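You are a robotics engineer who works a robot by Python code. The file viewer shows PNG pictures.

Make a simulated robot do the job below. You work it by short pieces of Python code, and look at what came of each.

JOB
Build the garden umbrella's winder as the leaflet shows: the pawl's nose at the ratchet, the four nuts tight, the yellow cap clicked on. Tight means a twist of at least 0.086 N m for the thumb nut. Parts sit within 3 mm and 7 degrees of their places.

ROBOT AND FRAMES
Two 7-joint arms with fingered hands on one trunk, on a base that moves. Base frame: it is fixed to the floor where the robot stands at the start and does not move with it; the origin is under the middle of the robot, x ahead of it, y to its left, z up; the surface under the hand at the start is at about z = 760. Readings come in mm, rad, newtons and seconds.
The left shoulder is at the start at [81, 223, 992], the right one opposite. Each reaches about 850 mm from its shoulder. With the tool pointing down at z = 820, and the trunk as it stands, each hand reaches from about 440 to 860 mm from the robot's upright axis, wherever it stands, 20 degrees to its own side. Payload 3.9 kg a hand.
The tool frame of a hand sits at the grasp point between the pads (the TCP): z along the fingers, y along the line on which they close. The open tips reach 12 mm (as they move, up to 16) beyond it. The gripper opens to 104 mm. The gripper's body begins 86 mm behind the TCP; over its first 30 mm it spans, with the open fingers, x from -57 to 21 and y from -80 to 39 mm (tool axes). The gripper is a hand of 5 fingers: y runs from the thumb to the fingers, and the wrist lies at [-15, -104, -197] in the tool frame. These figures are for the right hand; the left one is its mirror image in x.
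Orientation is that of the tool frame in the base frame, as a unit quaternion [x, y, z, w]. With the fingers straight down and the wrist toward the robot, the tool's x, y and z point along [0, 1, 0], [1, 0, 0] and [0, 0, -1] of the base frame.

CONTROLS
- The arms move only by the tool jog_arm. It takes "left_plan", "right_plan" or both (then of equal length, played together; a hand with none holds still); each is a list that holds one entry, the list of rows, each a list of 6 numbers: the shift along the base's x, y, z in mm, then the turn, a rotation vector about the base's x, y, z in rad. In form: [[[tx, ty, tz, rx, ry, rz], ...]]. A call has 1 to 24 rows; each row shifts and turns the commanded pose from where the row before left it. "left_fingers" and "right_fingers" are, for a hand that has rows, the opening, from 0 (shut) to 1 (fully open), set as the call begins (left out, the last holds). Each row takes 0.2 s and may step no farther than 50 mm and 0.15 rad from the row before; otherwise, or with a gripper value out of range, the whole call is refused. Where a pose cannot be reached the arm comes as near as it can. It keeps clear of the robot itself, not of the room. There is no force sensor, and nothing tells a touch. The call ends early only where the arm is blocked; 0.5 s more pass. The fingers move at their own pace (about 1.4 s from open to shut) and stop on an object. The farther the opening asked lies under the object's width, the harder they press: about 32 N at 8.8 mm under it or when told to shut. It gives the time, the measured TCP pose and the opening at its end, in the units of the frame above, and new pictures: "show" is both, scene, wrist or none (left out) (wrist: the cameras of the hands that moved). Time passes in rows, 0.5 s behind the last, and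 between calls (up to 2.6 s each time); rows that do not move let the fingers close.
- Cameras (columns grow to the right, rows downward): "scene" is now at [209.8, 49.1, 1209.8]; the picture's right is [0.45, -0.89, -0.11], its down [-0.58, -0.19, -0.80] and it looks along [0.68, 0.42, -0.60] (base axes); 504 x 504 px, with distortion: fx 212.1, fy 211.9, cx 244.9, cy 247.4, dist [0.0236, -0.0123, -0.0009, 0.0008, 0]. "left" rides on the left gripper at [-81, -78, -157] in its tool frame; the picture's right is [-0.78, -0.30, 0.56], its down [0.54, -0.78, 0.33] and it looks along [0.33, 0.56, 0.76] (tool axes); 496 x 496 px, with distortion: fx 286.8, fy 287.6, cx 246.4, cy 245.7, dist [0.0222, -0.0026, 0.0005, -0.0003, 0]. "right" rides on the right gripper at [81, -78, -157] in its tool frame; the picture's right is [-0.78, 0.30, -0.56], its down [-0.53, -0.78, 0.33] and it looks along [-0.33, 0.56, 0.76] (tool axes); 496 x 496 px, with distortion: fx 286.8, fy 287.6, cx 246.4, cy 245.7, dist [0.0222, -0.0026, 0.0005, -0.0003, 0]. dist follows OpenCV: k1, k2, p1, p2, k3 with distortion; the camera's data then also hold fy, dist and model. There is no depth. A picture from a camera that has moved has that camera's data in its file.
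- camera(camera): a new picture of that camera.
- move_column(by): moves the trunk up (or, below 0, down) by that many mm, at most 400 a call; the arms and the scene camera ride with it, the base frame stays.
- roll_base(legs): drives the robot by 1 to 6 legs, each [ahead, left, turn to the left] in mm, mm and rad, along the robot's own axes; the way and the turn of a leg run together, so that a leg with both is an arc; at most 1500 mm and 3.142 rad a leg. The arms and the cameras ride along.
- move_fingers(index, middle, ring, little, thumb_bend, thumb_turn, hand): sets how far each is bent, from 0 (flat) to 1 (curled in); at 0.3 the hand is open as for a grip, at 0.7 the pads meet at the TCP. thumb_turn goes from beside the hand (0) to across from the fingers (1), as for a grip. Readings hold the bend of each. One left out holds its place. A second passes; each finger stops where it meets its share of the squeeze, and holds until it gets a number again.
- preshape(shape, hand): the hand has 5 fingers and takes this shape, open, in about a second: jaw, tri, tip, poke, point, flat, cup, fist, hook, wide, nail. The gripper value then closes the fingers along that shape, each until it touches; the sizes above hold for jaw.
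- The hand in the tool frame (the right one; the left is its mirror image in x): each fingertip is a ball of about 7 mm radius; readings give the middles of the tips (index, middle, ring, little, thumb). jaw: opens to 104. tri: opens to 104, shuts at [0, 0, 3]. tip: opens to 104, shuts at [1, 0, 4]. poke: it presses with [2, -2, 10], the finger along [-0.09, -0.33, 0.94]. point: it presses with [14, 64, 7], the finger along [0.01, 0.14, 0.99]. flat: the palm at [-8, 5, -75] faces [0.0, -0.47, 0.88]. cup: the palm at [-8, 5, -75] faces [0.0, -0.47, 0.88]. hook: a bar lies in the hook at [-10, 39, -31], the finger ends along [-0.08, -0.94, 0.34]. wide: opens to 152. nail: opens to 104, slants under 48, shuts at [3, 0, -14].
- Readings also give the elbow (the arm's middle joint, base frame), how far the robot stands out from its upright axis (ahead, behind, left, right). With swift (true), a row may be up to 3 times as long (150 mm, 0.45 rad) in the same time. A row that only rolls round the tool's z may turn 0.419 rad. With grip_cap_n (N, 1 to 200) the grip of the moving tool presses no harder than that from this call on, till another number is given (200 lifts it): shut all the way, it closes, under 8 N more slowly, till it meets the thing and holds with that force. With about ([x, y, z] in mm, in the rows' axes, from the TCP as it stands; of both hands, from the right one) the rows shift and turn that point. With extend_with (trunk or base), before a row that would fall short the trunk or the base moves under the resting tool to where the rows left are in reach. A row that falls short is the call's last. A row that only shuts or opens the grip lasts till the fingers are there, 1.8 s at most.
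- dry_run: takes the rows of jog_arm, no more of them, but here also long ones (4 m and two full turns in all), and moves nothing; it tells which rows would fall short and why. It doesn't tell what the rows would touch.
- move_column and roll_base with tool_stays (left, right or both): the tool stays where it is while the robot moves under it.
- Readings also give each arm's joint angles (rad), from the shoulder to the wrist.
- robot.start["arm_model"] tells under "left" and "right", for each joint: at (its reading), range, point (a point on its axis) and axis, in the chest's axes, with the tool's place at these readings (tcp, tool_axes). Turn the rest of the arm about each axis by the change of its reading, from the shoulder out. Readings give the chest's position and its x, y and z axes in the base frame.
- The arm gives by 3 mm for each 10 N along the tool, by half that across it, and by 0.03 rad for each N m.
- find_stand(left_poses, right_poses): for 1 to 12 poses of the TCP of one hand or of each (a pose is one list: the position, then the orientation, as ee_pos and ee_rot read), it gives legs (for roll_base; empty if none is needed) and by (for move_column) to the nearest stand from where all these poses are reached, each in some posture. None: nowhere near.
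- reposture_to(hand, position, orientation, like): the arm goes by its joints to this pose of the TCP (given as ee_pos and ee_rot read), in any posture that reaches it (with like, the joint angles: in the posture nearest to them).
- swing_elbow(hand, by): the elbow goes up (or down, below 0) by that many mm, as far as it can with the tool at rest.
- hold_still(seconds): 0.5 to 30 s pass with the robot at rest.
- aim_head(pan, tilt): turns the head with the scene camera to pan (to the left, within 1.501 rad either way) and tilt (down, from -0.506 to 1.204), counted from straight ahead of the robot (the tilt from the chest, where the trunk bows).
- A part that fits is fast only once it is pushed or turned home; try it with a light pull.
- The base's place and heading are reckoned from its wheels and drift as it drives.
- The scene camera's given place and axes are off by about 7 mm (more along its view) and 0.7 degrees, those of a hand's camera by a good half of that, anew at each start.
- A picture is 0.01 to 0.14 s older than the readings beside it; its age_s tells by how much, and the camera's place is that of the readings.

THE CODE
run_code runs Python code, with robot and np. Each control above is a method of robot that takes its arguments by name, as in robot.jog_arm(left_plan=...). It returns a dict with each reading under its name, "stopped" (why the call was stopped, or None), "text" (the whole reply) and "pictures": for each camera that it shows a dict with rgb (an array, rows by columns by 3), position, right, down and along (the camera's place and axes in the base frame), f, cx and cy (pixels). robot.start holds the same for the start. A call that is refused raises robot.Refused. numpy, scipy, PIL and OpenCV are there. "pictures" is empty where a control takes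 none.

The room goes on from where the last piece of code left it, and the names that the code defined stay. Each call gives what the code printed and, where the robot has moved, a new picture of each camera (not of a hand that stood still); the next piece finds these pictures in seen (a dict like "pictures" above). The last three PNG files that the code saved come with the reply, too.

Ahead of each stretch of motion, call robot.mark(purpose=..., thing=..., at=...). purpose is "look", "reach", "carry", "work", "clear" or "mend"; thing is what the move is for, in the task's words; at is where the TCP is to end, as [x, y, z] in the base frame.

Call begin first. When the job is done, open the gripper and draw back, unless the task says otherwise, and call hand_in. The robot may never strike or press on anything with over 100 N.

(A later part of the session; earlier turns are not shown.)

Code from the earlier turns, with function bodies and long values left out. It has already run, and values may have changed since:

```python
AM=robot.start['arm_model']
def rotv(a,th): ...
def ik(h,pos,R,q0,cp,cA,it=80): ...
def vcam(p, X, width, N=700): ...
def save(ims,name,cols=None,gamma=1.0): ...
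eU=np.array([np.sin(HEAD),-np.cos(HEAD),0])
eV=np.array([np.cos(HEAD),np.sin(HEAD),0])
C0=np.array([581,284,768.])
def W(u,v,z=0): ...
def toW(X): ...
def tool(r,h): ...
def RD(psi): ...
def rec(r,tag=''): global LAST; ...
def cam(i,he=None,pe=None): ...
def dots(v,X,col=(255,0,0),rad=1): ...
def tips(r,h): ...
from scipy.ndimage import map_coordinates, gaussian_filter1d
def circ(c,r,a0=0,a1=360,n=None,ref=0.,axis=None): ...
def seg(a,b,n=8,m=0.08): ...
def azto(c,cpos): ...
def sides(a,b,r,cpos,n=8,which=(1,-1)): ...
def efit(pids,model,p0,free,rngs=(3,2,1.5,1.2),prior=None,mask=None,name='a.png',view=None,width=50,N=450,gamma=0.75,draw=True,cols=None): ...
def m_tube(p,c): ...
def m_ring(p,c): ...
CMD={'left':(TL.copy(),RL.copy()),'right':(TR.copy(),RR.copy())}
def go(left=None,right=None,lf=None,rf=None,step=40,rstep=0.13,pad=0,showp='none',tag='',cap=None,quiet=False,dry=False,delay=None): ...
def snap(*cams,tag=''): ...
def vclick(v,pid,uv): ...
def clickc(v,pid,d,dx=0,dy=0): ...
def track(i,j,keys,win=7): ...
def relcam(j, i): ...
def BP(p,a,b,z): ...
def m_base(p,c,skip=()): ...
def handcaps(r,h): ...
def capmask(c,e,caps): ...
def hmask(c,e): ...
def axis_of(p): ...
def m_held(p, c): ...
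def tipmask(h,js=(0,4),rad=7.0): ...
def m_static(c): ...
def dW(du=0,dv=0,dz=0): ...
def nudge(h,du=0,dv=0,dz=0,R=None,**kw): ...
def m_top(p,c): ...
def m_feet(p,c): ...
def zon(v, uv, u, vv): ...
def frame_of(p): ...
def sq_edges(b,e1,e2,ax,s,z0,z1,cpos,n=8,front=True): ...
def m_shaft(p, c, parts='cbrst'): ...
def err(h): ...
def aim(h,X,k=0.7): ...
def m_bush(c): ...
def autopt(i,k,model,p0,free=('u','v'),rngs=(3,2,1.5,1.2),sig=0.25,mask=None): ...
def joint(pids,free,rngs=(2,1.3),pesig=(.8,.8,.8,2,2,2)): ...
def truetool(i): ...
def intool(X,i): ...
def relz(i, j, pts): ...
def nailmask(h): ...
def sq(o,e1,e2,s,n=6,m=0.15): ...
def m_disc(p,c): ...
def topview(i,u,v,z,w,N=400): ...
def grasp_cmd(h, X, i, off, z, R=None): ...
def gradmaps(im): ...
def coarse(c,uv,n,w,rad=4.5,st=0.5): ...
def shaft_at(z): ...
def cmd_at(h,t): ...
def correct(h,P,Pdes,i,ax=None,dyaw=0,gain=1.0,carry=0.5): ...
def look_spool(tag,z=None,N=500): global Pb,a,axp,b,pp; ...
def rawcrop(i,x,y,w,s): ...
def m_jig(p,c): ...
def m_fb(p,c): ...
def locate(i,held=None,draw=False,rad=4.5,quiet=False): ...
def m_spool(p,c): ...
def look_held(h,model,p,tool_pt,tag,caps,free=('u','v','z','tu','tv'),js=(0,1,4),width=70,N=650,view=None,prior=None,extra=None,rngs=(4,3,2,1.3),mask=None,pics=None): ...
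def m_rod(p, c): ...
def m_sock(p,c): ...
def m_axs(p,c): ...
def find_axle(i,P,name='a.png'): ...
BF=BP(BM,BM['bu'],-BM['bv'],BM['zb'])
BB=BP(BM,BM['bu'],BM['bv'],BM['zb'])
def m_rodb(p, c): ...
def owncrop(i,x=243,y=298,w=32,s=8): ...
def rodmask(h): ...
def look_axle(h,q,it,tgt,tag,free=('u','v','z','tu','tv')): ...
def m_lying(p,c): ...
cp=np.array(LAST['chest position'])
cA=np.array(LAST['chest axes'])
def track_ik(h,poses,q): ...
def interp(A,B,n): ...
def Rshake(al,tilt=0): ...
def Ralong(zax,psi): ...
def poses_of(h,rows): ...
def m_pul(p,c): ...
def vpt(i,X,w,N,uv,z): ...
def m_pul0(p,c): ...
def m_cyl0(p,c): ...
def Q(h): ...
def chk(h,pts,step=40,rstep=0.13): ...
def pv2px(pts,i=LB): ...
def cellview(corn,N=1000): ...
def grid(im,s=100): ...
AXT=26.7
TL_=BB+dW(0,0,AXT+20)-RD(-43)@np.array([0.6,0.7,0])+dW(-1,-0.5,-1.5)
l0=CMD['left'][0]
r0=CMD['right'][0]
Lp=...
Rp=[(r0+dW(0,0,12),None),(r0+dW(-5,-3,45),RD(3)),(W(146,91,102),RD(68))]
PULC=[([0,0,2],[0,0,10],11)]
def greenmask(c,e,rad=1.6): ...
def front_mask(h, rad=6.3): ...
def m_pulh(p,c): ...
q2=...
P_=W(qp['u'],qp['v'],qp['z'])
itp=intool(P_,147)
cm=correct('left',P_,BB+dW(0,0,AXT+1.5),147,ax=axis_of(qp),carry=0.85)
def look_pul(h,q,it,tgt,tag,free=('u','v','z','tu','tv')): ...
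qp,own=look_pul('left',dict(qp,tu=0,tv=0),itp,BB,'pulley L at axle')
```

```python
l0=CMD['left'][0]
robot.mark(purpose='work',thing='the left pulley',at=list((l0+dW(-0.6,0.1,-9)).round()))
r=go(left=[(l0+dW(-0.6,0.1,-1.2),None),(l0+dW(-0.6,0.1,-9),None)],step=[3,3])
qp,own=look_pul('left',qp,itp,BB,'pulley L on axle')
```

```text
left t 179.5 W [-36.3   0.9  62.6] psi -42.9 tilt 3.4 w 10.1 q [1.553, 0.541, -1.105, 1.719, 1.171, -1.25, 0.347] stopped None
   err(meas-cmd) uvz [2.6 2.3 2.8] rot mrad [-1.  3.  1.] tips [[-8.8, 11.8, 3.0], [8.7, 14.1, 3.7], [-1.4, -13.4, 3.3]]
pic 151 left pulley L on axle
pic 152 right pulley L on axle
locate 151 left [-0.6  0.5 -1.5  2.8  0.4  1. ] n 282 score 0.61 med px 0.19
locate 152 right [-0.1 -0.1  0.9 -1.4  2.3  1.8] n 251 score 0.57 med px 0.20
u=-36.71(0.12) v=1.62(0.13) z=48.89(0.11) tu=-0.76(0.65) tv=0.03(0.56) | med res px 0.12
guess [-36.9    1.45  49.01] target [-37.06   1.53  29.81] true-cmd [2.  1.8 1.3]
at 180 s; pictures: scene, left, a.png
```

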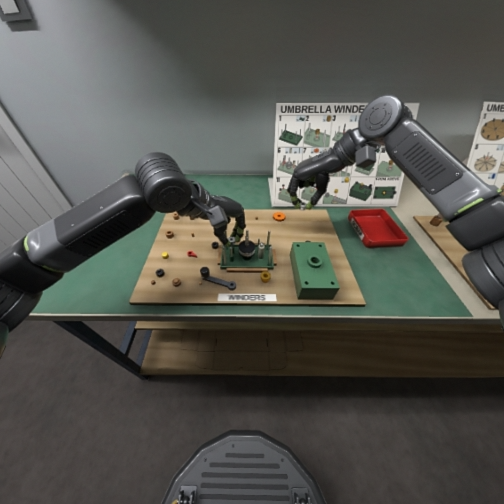

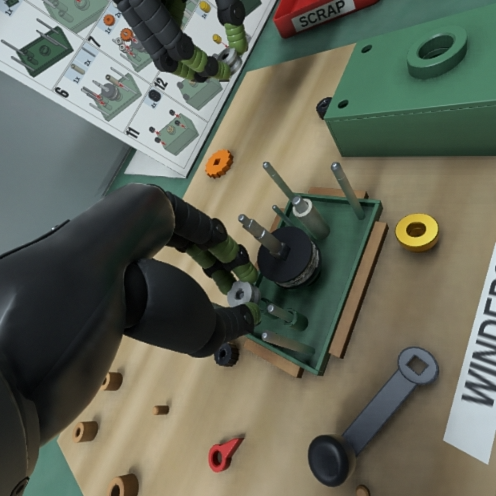

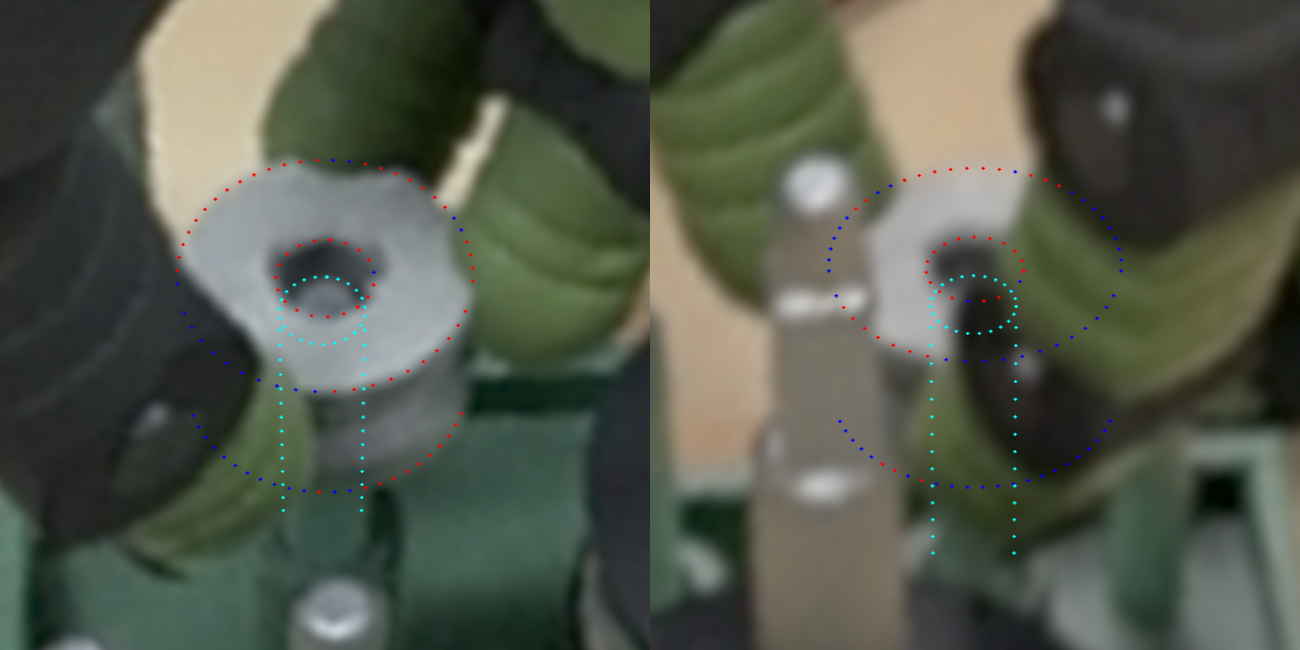

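```python
robot.mark(purpose='clear',thing='the left pulley',at=list((CMD['left'][0]+dW(0,0,45)).round()))
r=go(left=[],lf=0.23,pad=2)
a,b=snap('left','right',tag='pulley L released')
vs=[]
for i in (a,b):
    locate(i); v=vcam(cam(i),BB+dW(0,0,14),70,600); v['rgb']=(255*(v['rgb']/255.)**.7).astype(np.uint8)
    dots(v,circ(BB+dW(0,0,11.8),10),(255,0,0)); vs.append(v)
save(vs,'a.png')
save([topview(i,-140,-4,11.2,44,440) for i in (140,147,149,151,9,143)],'b.png',3)
```

```text
left t 181.3 W [-36.2   0.9  62.5] psi -42.9 tilt 3.4 w 22.1 q [1.553, 0.541, -1.105, 1.719, 1.173, -1.25, 0.347] stopped None
   err(meas-cmd) uvz [2.7 2.3 2.7] rot mrad [-1.  3.  1.] tips [[-8.9, 19.0, 4.8], [9.4, 20.0, 4.1], [-0.4, -19.7, 3.3]]
pic 153 left pulley L released
pic 154 right pulley L released
locate 153 left [-0.6  0.5 -1.5  2.4  0.7  0.8] n 302 score 0.60 med px 0.19
locate 154 right [-0.1 -0.2  1.  -1.4  2.3  1.5] n 248 score 0.56 med px 0.20
at 181 s; pictures: scene, left, a.png, b.png
```

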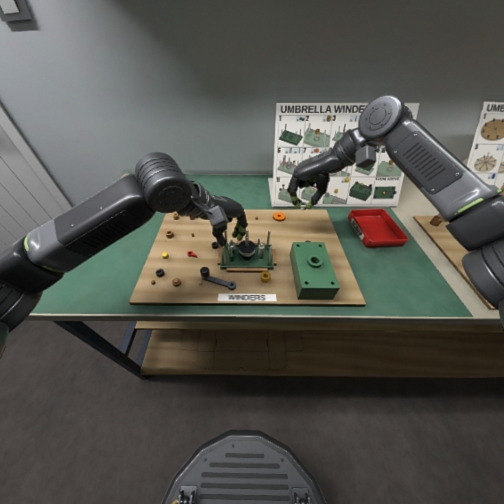

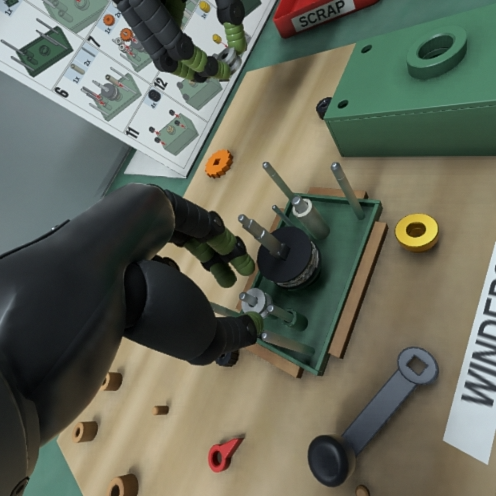

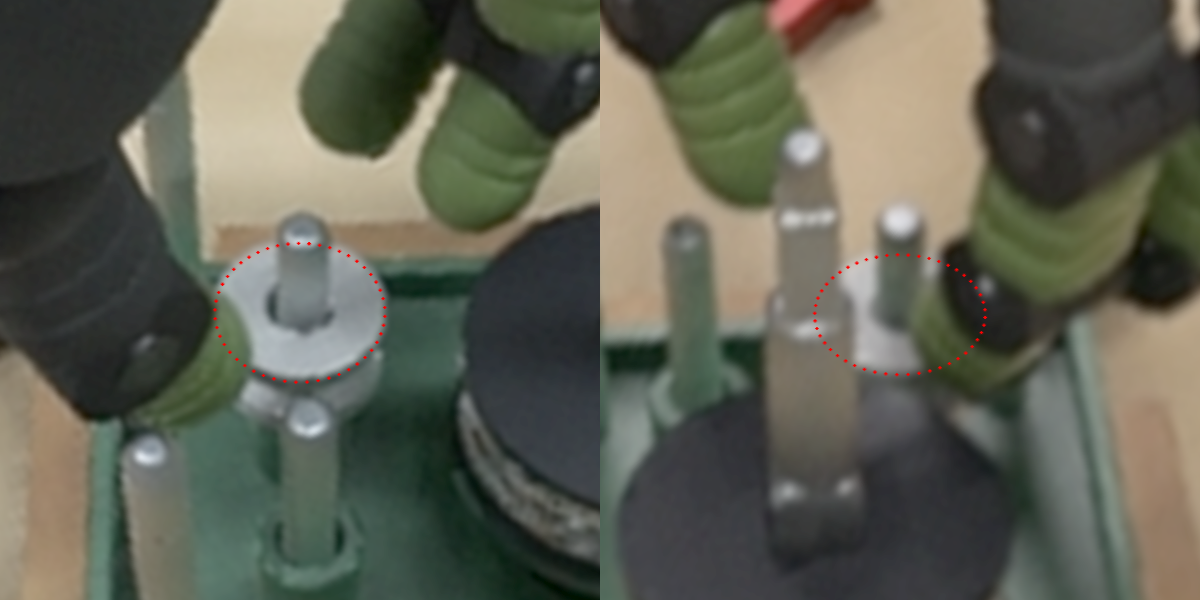

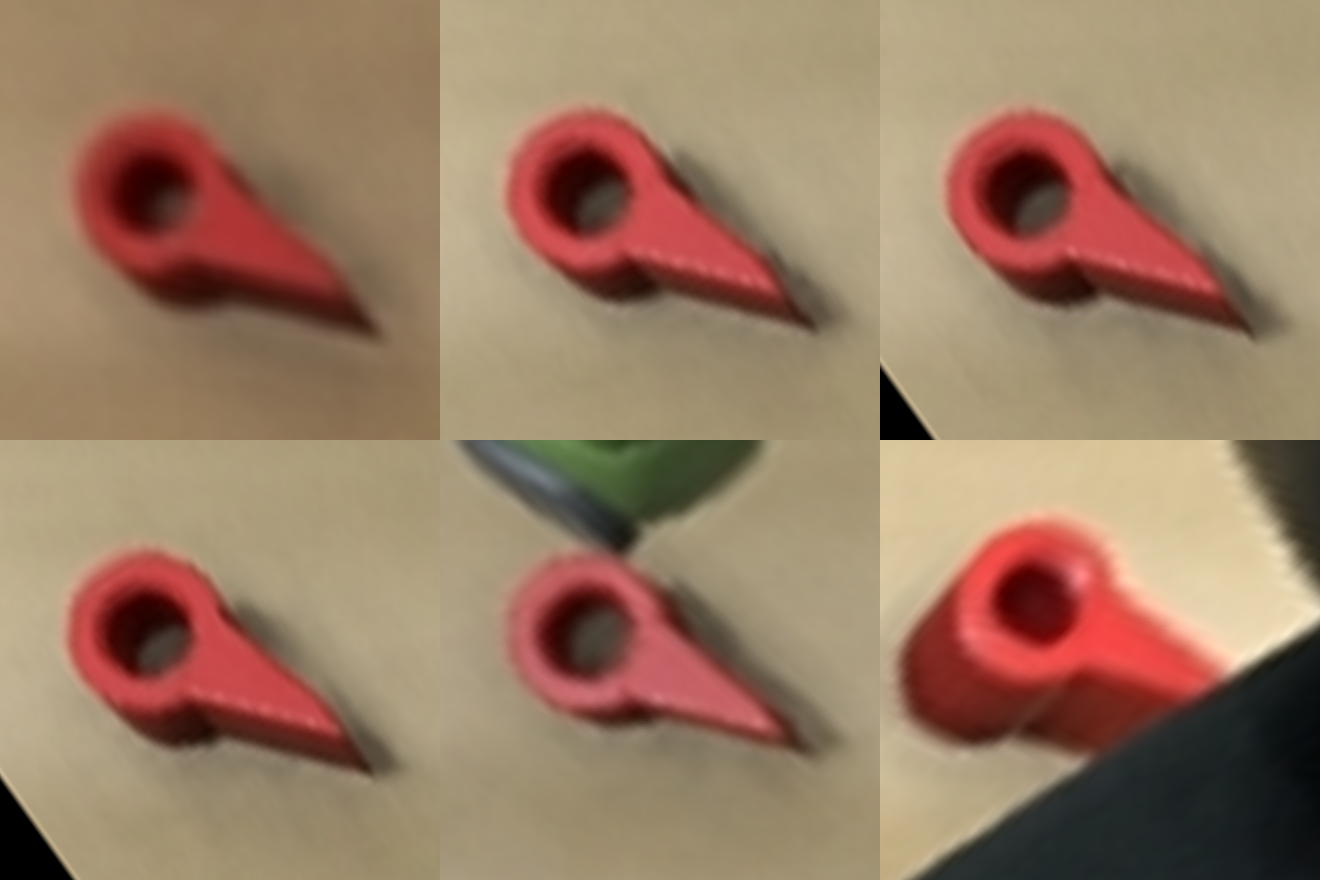

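```python
def m_pawl(p,c):
    o=W(p['u'],p['v'],p['z']); e1,e2,ax=frame_of(p); cp_=c['position']; R_=p['r']; L=p['L']; k=p['k']; tw=p.get('tw',0.4)
    # flank: y = tw + k*(L-x); meets the ring at x0
    xs=np.linspace(2,9,141); x0=xs[np.argmin(np.abs(np.hypot(xs,tw+k*(L-xs))-R_))]; y0=tw+k*(L-x0); a0=np.degrees(np.arctan2(y0,x0))
    t=np.radians(np.linspace(a0+8,352-a0,34)); ring=lambda z,tt,rr: o-ax*z+rr*(np.cos(tt)[:,None]*e1+np.sin(tt)[:,None]*e2)
    out=[ring(0,t,R_),ring(0.3,np.radians(np.linspace(0,360,24)),p['ri'])]
    for s in (1,-1): out.append(seg(o+x0*e1+s*y0*e2,o+L*e1+s*tw*e2,12,0.1))
    d=cp_-o; ac=np.degrees(np.arctan2(d@e2,d@e1))
    if 'bot' not in p: return out
    for b_ in p['bot'][c['id']]:
        if b_ in (1,-1): out.append(seg(o+x0*e1+b_*y0*e2,o+L*e1+b_*tw*e2,10,0.15)-ax*p['h'])
        else: out.append(ring(p['h'],np.radians(np.linspace(b_[0],b_[1],8)),R_))
    return out
bot={147:[-1,(-75,-45)],149:[-1,(-75,-45)],151:[-1,(-75,-45)],140:[-1,(-70,-45)],9:[-1],143:[(-160,-60)]}
PW,vs=efit([147,149,151,140,9],m_pawl,dict(u=-147.4,v=-1,z=11.5,yaw=-29,r=8,ri=4.5,L=22.3,k=0.3,h=6.2,bot=bot),['u','v','z','yaw','r','ri','L','k','h'],width=40,N=440,cols=3)
def reach2(h,Xa,Xb,pa,pb,n=14):
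    # try several starting postures; the path lifts, turns and sets down
    best=None
    poses=[(Xa,RD(pa)),(Xa+dW(0,0,60),RD(pa))]+[((1-s)*Xa+s*Xb+dW(0,0,0)+np.array([0,0,C0[2]+125-((1-s)*Xa+s*Xb)[2]]),RD(pa+s*(pb-pa))) for s in np.linspace(0,1,n)]+[(Xb,RD(pb))]
    q0=Q(h); T0,R0=CMD[h]; p0=np.degrees(np.arctan2(-(R0[:,1]@eU),R0[:,1]@eV))
    pre=[((1-s)*T0+s*(Xa+dW(0,0,100)),RD(p0+s*(pa-p0))) for s in np.linspace(0,1,12)[1:]]
    qs=track_ik(h,pre+poses,q0)
    if qs is None: print(h,pa,pb,'fails',[track_ik(h,(pre+poses)[:k],q0) is not None for k in (len(pre),len(pre)+1,len(pre)+9,len(pre)+len(poses)-1)]); return
    lo,hi=np.array(AM[h]['range']).T; print(h,pa,pb,'margin',np.minimum(qs-lo,hi-qs).min(0).round(2),qs[len(pre)].round(2),qs[-1].round(2))
Xa=W(-147,-1,10); Xb=W(38,-10,62)
for d in (0,15,30): reach2('right',Xa,Xb,-29-d,141-d)
for d in (0,15,30): reach2('right',Xa,Xb,151-d,-39-d)
for d in (0,15,30): reach2('left',Xa,Xb,151-d,-39-d)
for d in (0,15,30): reach2('left',Xa,Xb,-29-d,141-d)
for d in (0,15,30): reach2('left',Xa,Xb,-209+d,-39+d)
```

```text
u=-147.47(0.10) v=-0.91(0.10) z=10.99(0.19) yaw=-27.41(0.15) r=7.91(0.03) ri=4.36(0.03) L=21.82(0.23) k=0.25(0.01) h=7.26(0.11) | med res px 0.19
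right -29 141 fails [True, True, False, False]
right -44 126 fails [False, False, False, False]
right -59 111 fails [False, False, False, False]
right 151 -39 fails [False, False, False, False]
right 136 -54 fails [False, False, False, False]
right 121 -69 fails [False, False, False, False]
left 151 -39 fails [False, False, False, False]
left 136 -54 fails [False, False, False, False]
left 121 -69 margin [0.37 0.39 0.1  0.71 0.58 0.05 0.17] [ 2.14  0.06 -2.32  1.03  2.07 -1.79  2.83] [ 2.09  0.36 -1.85  1.47  1.97 -0.78 -0.22]
left -29 141 fails [True, True, True, False]
left -44 126 fails [True, True, True, False]
left -59 111 fails [True, True, True, False]
left -209 -39 fails [False, False, False, False]
left -194 -24 fails [False, False, False, False]
left -179 -9 fails [False, False, False, False]
at 181 s; pictures: a.png
```

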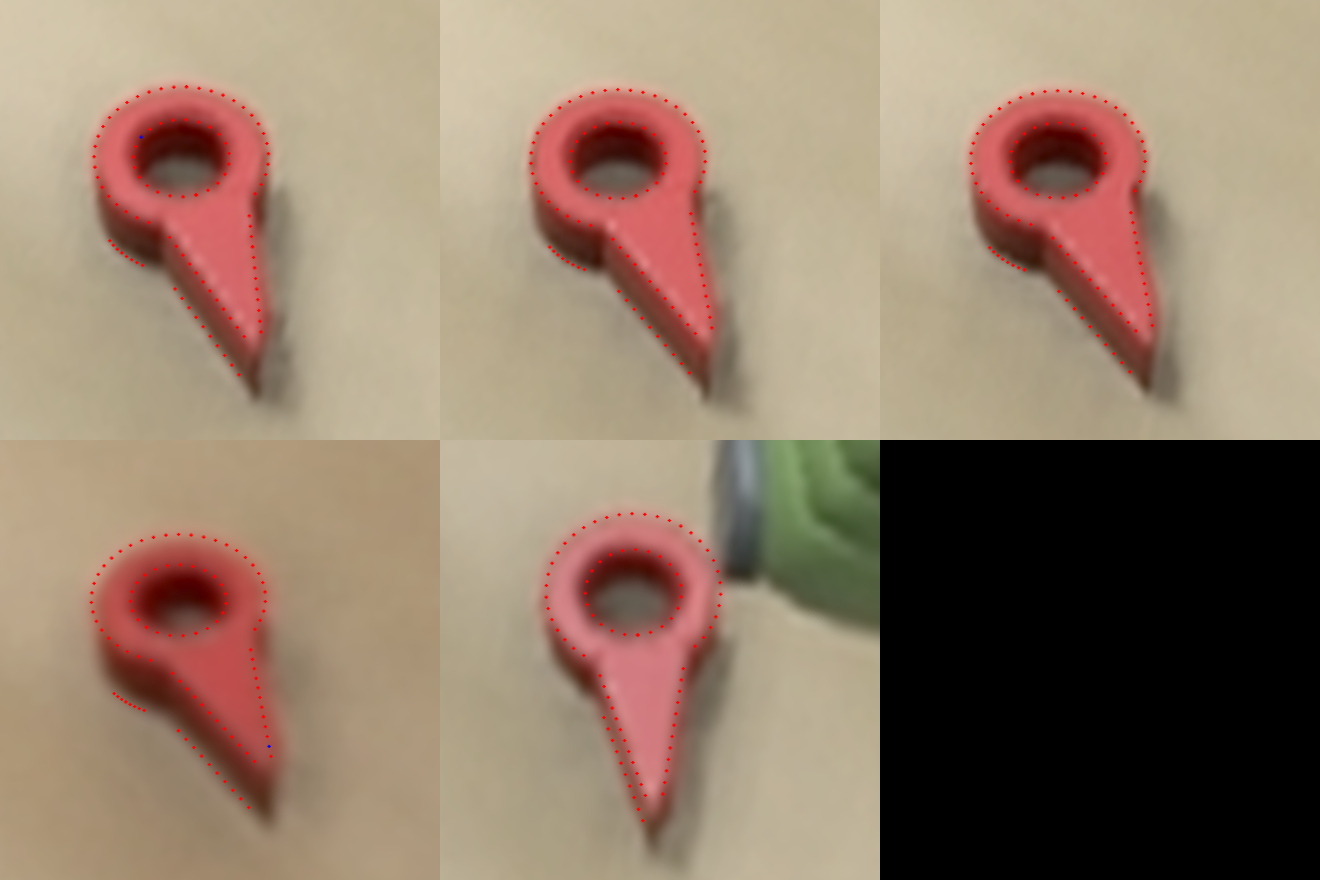

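```python
print(np.array(AM['right']['range']).round(2).tolist(),np.array(AM['left']['range']).round(2).tolist())
print(LAST['chest position'],LAST['chest axes'],cp,cA)
def yrange(h,X,p0,tau=0):
    Rt=lambda p_: RD(p_)@rotv(np.array([0,1.,0]),np.radians(tau))
    T0,R0=CMD[h]; q=Q(h); ps=np.degrees(np.arctan2(-(R0[:,1]@eU),R0[:,1]@eV))
    for s in np.linspace(0,1,12): q,e=ik(h,(1-s)*T0+s*X,Rt(ps+s*(p0-ps)),q,cp,cA)
    out=[]
    for sg in (-1,1):
        qq=q.copy(); p_=p0
        while abs(p_)<260:
            q2,e=ik(h,X,Rt(p_+3*sg),qq,cp,cA,it=200)
            if e>1: break
            qq=q2; p_+=3*sg
        out.append(p_)
    return out
for h,p0 in (('right',50),('left',-30)):
    for tau in (-20,0,20):
        print(h,tau,'pick',yrange(h,Xa,p0,tau),'pick+60',yrange(h,Xa+dW(0,0,60),p0,tau),'over post',yrange(h,Xb+dW(0,0,60),p0,tau),'post',yrange(h,Xb,p0,tau))
```

```text
[[-1.15, 2.97], [-0.4, 2.57], [-2.57, 2.57], [0.03, 2.51], [-2.86, 2.86], [-2.01, 2.01], [-3.0, 3.0]] [[-1.15, 2.97], [-0.4, 2.57], [-2.57, 2.57], [0.03, 2.51], [-2.86, 2.86], [-2.01, 2.01], [-3.0, 3.0]]
[47.2, 206.6, 1000.7] [[0.958, 0.1346, -0.2531], [-0.139, 0.9903, 0.0002], [0.2507, 0.035, 0.9674]] [ 47.  206.  999.8] [[ 9.578e-01  1.346e-01 -2.538e-01]
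 [-1.390e-01  9.903e-01  5.000e-04]
 [ 2.514e-01  3.480e-02  9.673e-01]]
right -20 pick [5, 149] pick+60 [8, 149] over post [-76, 176] post [-82, 185]
right 0 pick [-28, 116] pick+60 [-28, 113] over post [-112, 155] post [-124, 164]
right 20 pick [-58, 83] pick+60 [-58, 83] over post [-112, 113] post [-88, 119]
left -20 pick [-123, 93] pick+60 [-120, 96] over post [-105, 105] post [-108, 90]
left 0 pick [-195, 135] pick+60 [-171, 138] over post [-144, 87] post [-150, 93]
left 20 pick [-183, 114] pick+60 [-180, 102] over post [-174, 51] post [-177, 54]
at 181 s; pictures: none, as the robot has not moved
```

```python
TR_=BF+dW(0,0,AXT+20)-RD(63)@np.array([0.5,-1.2,0])+dW(0,1,-1)
robot.mark(purpose='carry',thing='the right pulley',at=list(TR_.round()))
l0=CMD['left'][0]
Lp=[(l0+dW(0,0,14),None),(l0+dW(0,0,42),None),(W(-150,55,95),RD(-68))]
Rp=[(W(60,25,128),RD(64)),(np.r_[TR_[:2],C0[2]+122],RD(63)),(TR_+dW(0,0,18),None),(TR_,None)]
chk('right',Rp)
r=go(left=Lp,right=Rp,step={'left':[14,28,40],'right':[35,35,16,9]},delay={'right':3})
qp,itp,own=look_held('right',m_pulh,dict(h=11.7,r=10,ri=3.35,tu=0,tv=0),[0.6,-1.3,11.8],'pulley R over axle',PULC,extra=circ(BF+dW(0,0,AXT),2.95),width=50,N=650,js=(),mask=front_mask('right'))
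```

```text
right 8 rows; end q [ 1.72  0.35 -1.27  1.54  1.42 -1.19  0.06] margin [1.17 0.73 1.3  0.97 1.2  0.65 2.47]
left t 185.2 W [-148.8   56.3   96.7] psi -68.1 tilt 0.3 w 22.1 q [1.648, 0.565, -0.986, 1.232, 1.611, -1.436, -0.579] stopped None
   err(meas-cmd) uvz [1.2 1.3 1.7] rot mrad [ 1.  4. -2.] tips [[-8.9, 19.0, 4.8], [9.4, 20.0, 4.1], [-0.4, -19.7, 3.3]]
right t 185.2 W [-37.7 -19.7  75.8] psi 62.8 tilt 0.2 w 11.6 q [1.723, 0.361, -1.265, 1.55, 1.428, -1.19, 0.065] stopped None
   err(meas-cmd) uvz [-0.   0.8  0.3] rot mrad [ 2.  2. -4.] tips [[8.6, 12.2, 5.0], [-8.9, 9.0, 3.5], [0.0, -14.5, 3.7]]
pic 155 left pulley R over axle
pic 156 right pulley R over axle
locate 155 left [-0.8 -0.9  0.2  1.  -0.8 -0.6] n 222 score 0.51 med px 0.23
locate 156 right [-0.9  0.4  0.3 -1.9  0.6  2.5] n 260 score 0.48 med px 0.24
u=-37.76(0.13) v=-21.54(0.09) z=64.50(0.08) tu=-2.03(0.79) tv=0.43(0.46) | med res px 0.12
guess [-37.4 -21.7  64.3] in tool [ 0.6 -0.9 11.6] true-cmd [-0.6 -0.   0.5]
at 185 s; pictures: scene, right, left, a.png
```

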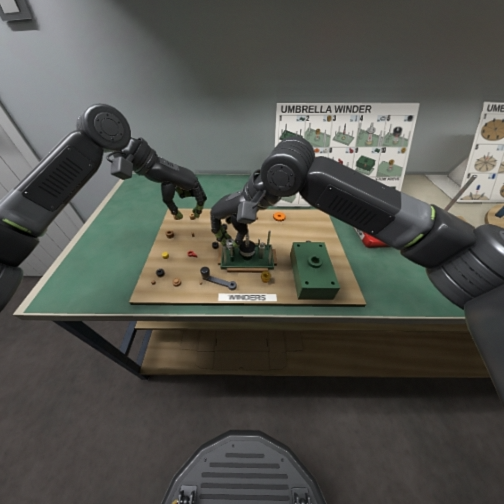

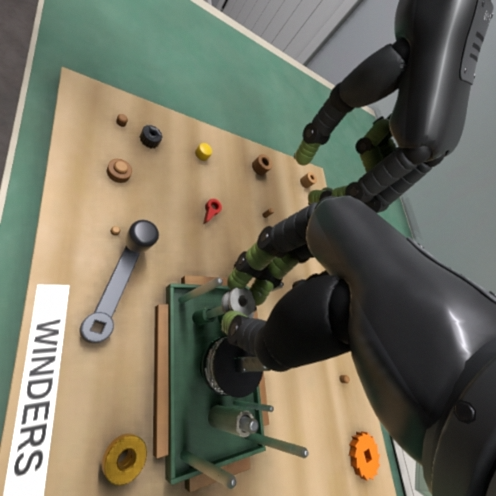

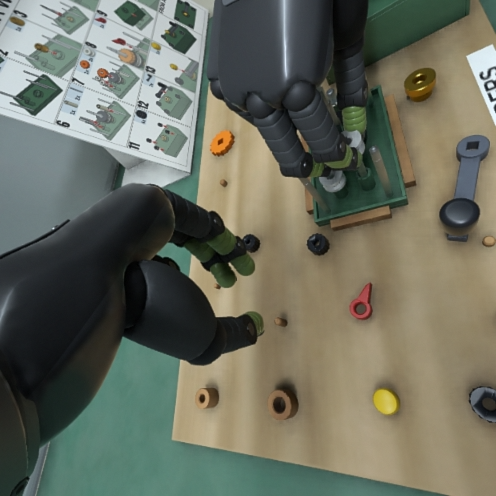

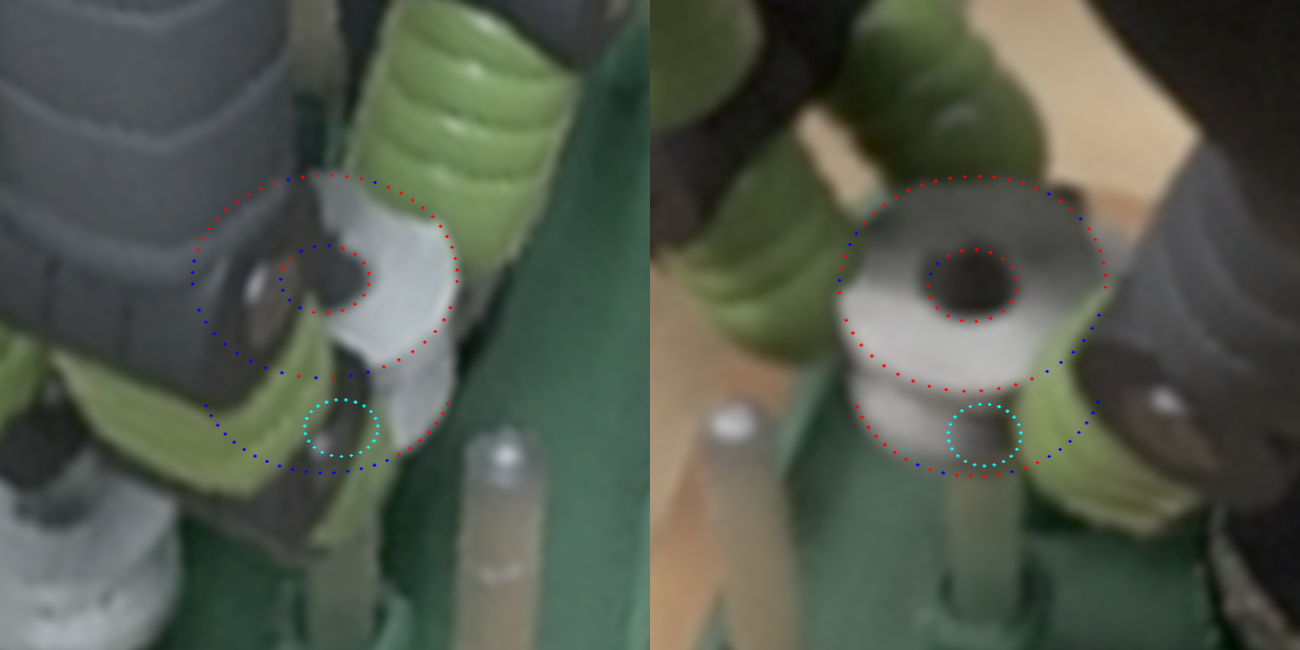

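```python
P_=W(qp['u'],qp['v'],qp['z'])
cm=correct('right',P_,BF+dW(0,0,AXT+1.3),own,ax=axis_of(qp),gain=0.7,carry=1.0)
r=go(right=[cm],step=4,pad=1)
qp,own=look_pul('right',dict(qp,tu=-0.5,tv=0),itp,BF,'pulley R at axle')
```

```text
right t 186.0 W [-35.5 -21.4  69.9] psi 62.9 tilt 1.4 w 11.5 q [1.709, 0.384, -1.279, 1.576, 1.421, -1.15, 0.07] stopped None
   err(meas-cmd) uvz [1.  0.3 1.1] rot mrad [-2. -2. -2.] tips [[8.6, 12.2, 5.0], [-8.5, 11.1, 4.1], [-0.3, -15.5, 2.6]]
pic 157 left pulley R at axle
pic 158 right pulley R at axle
locate 157 left [-0.8 -0.8  0.3 -0.   0.   0.1] n 209 score 0.55 med px 0.24
locate 158 right [-1.   0.7 -0.6 -1.2  0.8 -0.2] n 251 score 0.48 med px 0.26
u=-35.99(0.16) v=-22.97(0.10) z=57.80(0.11) tu=-0.95(0.81) tv=0.42(0.48) | med res px 0.17
guess [-36.11 -23.1   57.76] target [-36.86 -22.54  29.81] true-cmd [ 0.1 -0.6  0.5]
at 186 s; pictures: scene, right, a.png
```

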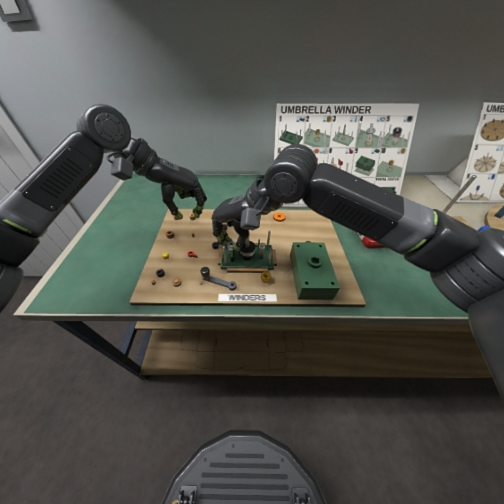

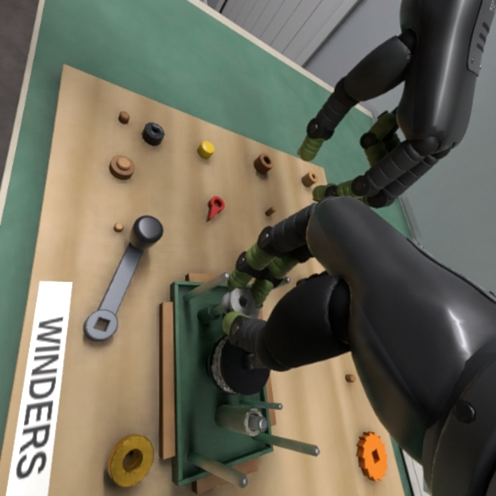

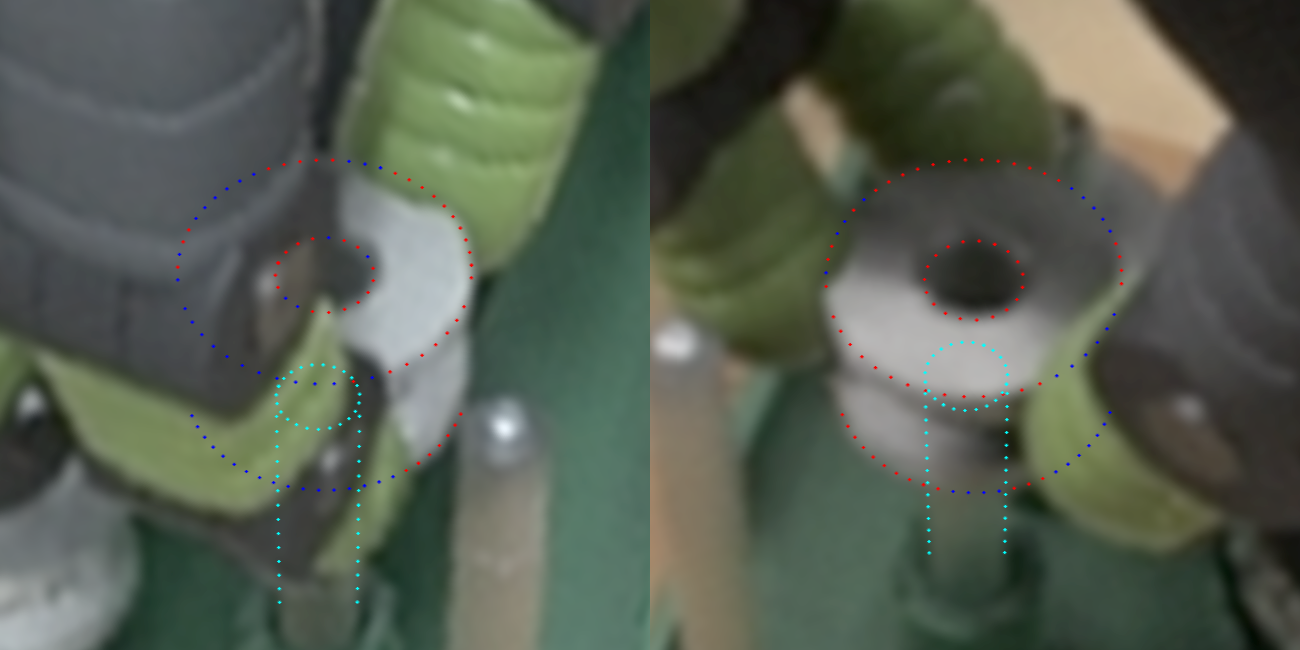

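```python
r0=CMD['right'][0]
robot.mark(purpose='work',thing='the right pulley',at=list((r0+dW(-0.6,0.2,-8.3)).round()))
r=go(right=[(r0+dW(-0.6,0.2,-1.0),None),(r0+dW(-0.6,0.2,-8.3),None)],step=[3,3])
qp,own=look_pul('right',qp,itp,BF,'pulley R on axle')
```

```text
right t 187.2 W [-36.7 -19.5  60.9] psi 62.9 tilt 1.2 w 11.5 q [1.695, 0.382, -1.285, 1.571, 1.41, -1.14, 0.065] stopped None
   err(meas-cmd) uvz [0.4 1.9 0.4] rot mrad [-5.  0. -2.] tips [[8.6, 12.2, 5.0], [-8.5, 11.1, 4.1], [-0.3, -15.5, 2.6]]
pic 159 left pulley R on axle
pic 160 right pulley R on axle
locate 159 left [-0.8 -0.9 -0.   0.5 -0.8 -0.5] n 172 score 0.57 med px 0.22
locate 160 right [-1.2  0.4 -0.   0.7 -0.7 -0.9] n 231 score 0.48 med px 0.23
u=-36.47(0.18) v=-21.29(0.09) z=49.28(0.10) tu=-2.48(0.94) tv=0.65(0.43) | med res px 0.13
guess [-36.91 -21.43  49.29] target [-36.86 -22.54  29.81] true-cmd [-0.1  0.8  0.3]
at 187 s; pictures: scene, right, a.png
```

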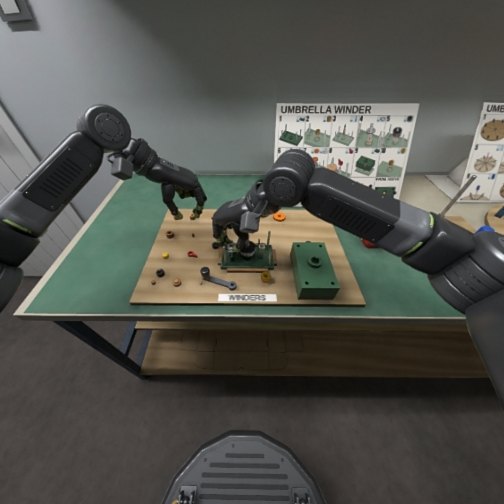

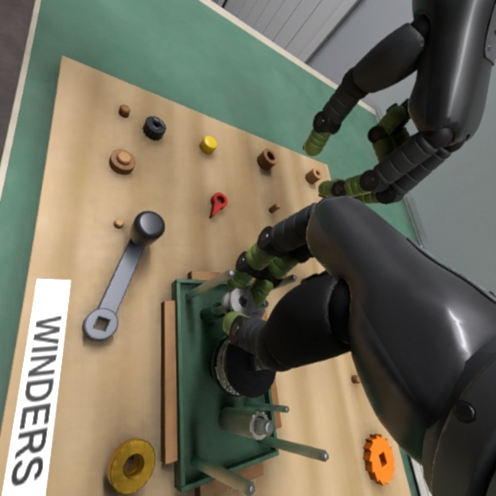

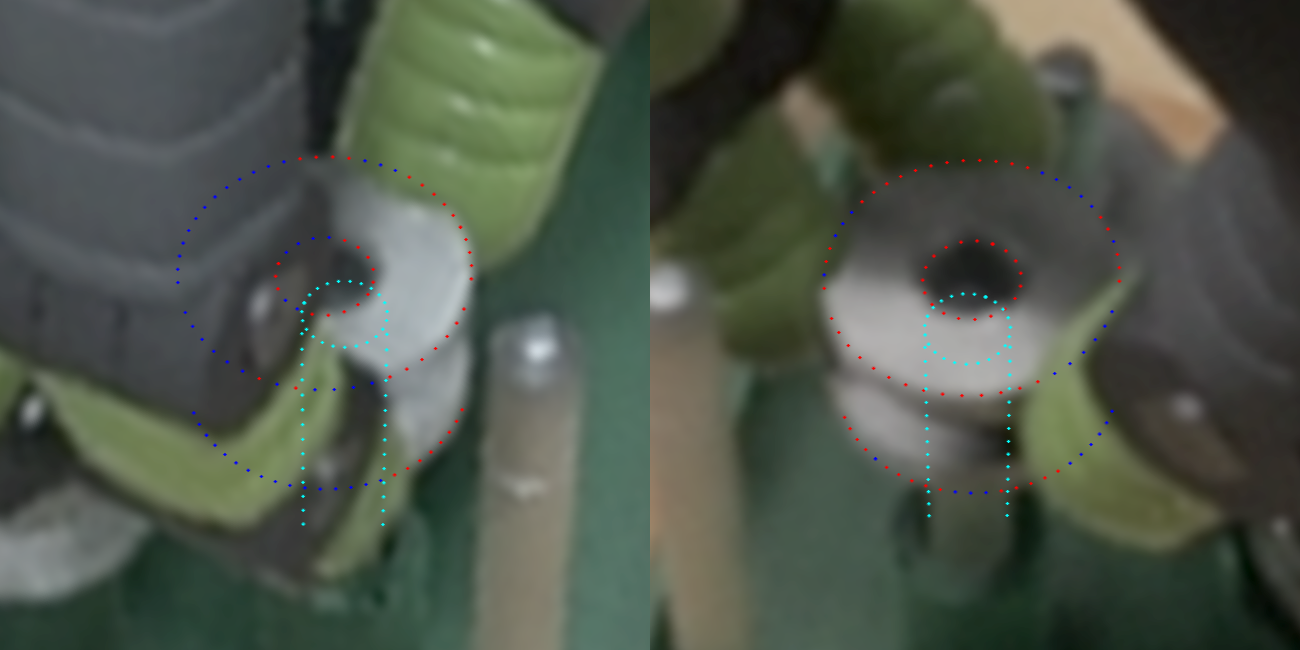

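```python
robot.mark(purpose='clear',thing='the right pulley',at=list((CMD['right'][0]+dW(0,0,60)).round()))
r=go(right=[],rf=0.22,pad=2)
a,b=snap('left','right',tag='pulley R released')
vs=[]
for i in (a,b):
    locate(i); v=vcam(cam(i),BF+dW(0,0,14),70,600); v['rgb']=(255*(v['rgb']/255.)**.7).astype(np.uint8)
    dots(v,circ(BF+dW(0,0,11.8),10),(255,0,0)); dots(v,circ(BB+dW(0,0,11.8),10),(255,0,0)); vs.append(v)
save(vs,'a.png')
def m_rat(p,c):
    o=W(p['u'],p['v'],p['z']); e1,e2,ax=frame_of(p); L=sq(o,e1,e2,p['s'],5,0.2); n=14; d=c['position']-o
    pt=lambda a_,r_: o+r_*(np.cos(a_)*e1+np.sin(a_)*e2); ac=np.arctan2(d@e2,d@e1)
    for k in range(n):
        a_=np.radians(p['ph'])+2*np.pi*k/n; tip=pt(a_,p['r']); root=pt(a_-2*np.pi/n+np.radians(p['dr']),p['rr'])
        L.append(seg(root,tip,4,0.2))
    if p.get('h'):
        for k in p['front'][c['id']]:
            a_=np.radians(p['ph'])+2*np.pi*k/n; L.append(seg(pt(a_-2*np.pi/n+np.radians(p['dr']),p['rr']),pt(a_,p['r']),4,0.25)-ax*p['h'])
    return L
save([topview(i,101.6,158,11.4,50,430) for i in (17,142,144,151,155,160)],'b.png',3)
```

```text
right t 188.9 W [-36.8 -19.6  61.2] psi 62.9 tilt 1.2 w 22.0 q [1.695, 0.382, -1.285, 1.571, 1.41, -1.14, 0.065] stopped None
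   err(meas-cmd) uvz [0.3 1.8 0.7] rot mrad [-5.  0. -2.] tips [[9.1, 17.7, 3.7], [-7.9, 17.9, 4.1], [-0.1, -19.8, 2.6]]
pic 161 left pulley R released
pic 162 right pulley R released
locate 161 left [-0.7 -0.9 -0.2  0.2 -0.3 -0.5] n 168 score 0.56 med px 0.21
locate 162 right [-1.   0.4 -0.4  0.2 -0.6 -0.6] n 269 score 0.44 med px 0.25
at 189 s; pictures: scene, right, a.png, b.png
```

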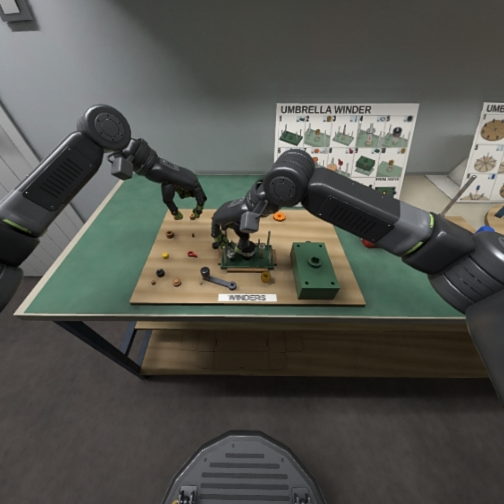

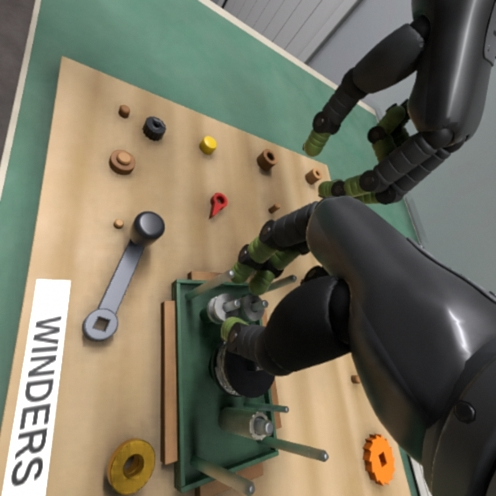

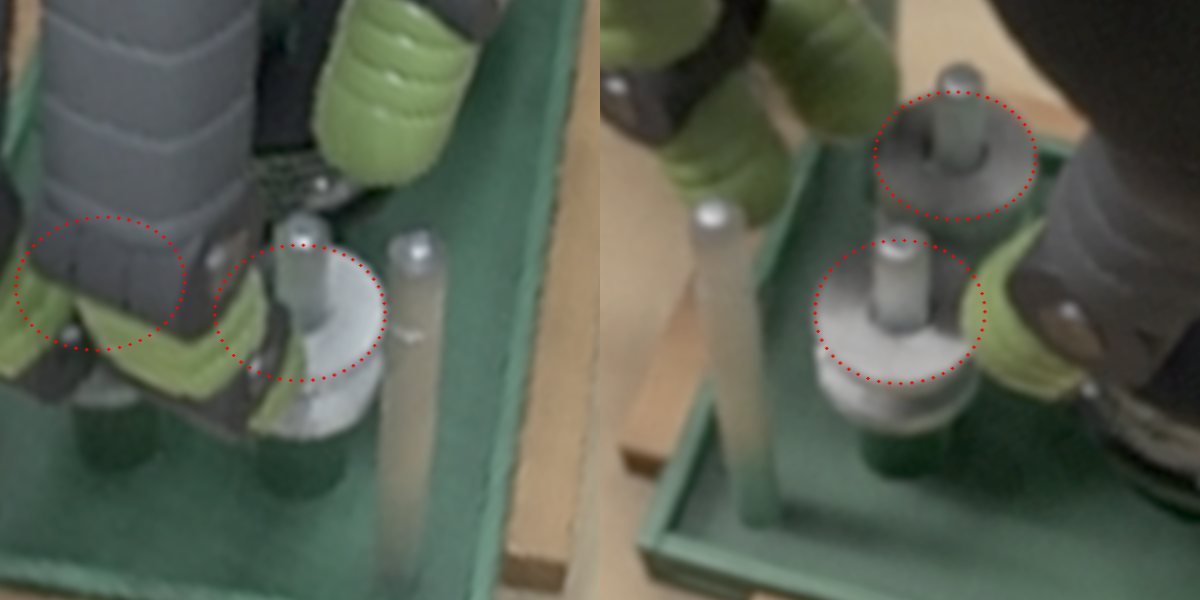

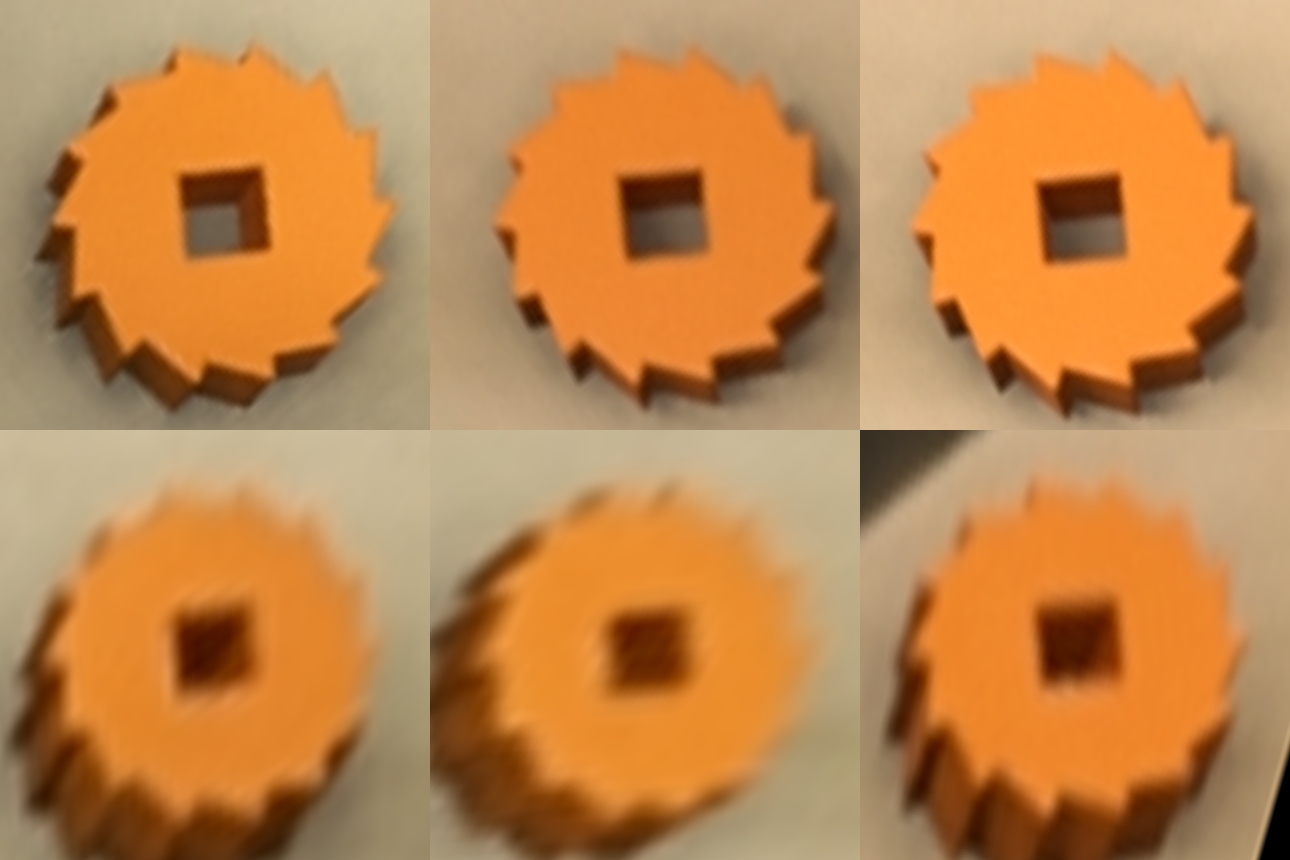

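```python
RT,vs=efit([142,144],m_rat,dict(u=103.8,v=157.7,z=11.4,yaw=5.3,s=9.6,ph=-2.6,r=19.8,rr=16.8,dr=0),['u','v','yaw','s','ph','r','rr','dr'],width=55,N=500)
Rp=[(CMD['right'][0]+dW(0,0,16),None),(CMD['right'][0]+dW(0,0,64),None),(W(50,75,122),RD(30)),(W(102.5,158,45),RD(5.3))]
Lp=[(W(-147.5,0,45),RD(-178))]
chk('right',Rp); chk('left',[(W(-149,30,70),RD(-125))]+Lp)
go(left=[(W(-149,30,70),RD(-125))]+Lp+[(W(-147.5,-1,14),None)],dry=True)
```

```text
u=103.75(0.06) v=157.79(0.10) yaw=5.77(1.29) s=9.72(0.10) ph=-117.26(24464.01) r=99.48(275849.17) rr=244.47(1196230.93) dr=193.63(40858.58) | med res px 0.12
right 12 rows; end q [ 1.78  0.31 -1.4   1.03  1.06 -1.17  0.68] margin [1.11 0.71 1.17 0.96 1.37 0.75 2.32]
left 16 rows; end q [ 2.09  0.04 -2.51  0.61  2.74 -1.95 -2.77] margin [0.87 0.44 0.05 0.5  0.1  0.05 0.23]
17 rows every row is in reach
left fingertips at the last pose, as now bent (base frame): [[541.0, 434.0, 779.0], [544.0, 417.0, 780.0], [573.0, 406.0, 839.0], [576.0, 394.0, 846.0], [581.0, 432.0, 781.0]]
at 189 s; pictures: scene, a.png
```

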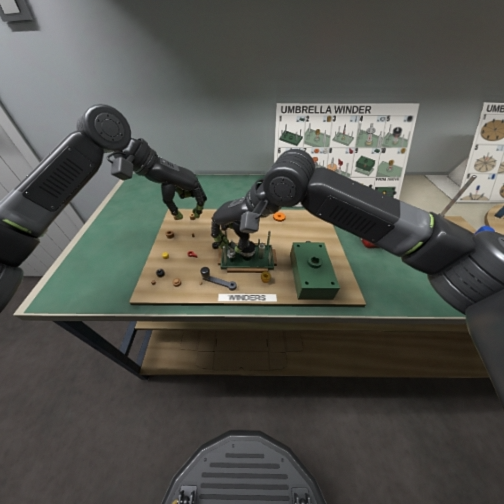

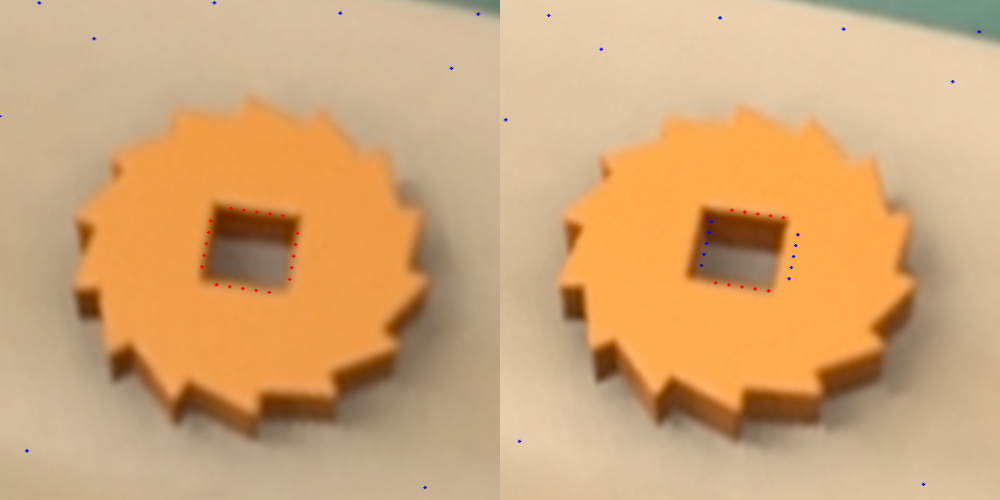

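```python
vs=[]
for i,u0,v0 in ((17,102.8,158.2),(142,103.75,157.8),(144,102.4,157.6)):
    RT,v=efit([i],m_rat,dict(u=u0,v=v0,z=11.4,yaw=5.3,s=9.6,ph=-2.6,r=19.8,rr=17,dr=0),['u','v','yaw','s','ph','r','rr'],width=50,N=450,name=None,prior=dict(ph=(-2.6,2),r=(19.8,1),rr=(17,1)),rngs=(2,1.5,1.2)); vs+=v
save(vs,'a.png')
```

```text
u=102.69(0.04) v=158.32(0.04) yaw=5.80(1.26) s=9.85(0.09) ph=-2.90(1.94) r=20.14(0.48) rr=17.31(0.10) | med res px 0.09
u=103.74(0.04) v=158.02(0.04) yaw=5.23(1.20) s=9.68(0.09) ph=-2.69(1.86) r=19.89(0.45) rr=17.15(0.10) | med res px 0.09
u=102.41(0.03) v=157.55(0.04) yaw=5.30(1.09) s=9.71(0.08) ph=-2.77(1.88) r=19.98(0.44) rr=17.26(0.09) | med res px 0.10
at 189 s; pictures: a.png
```

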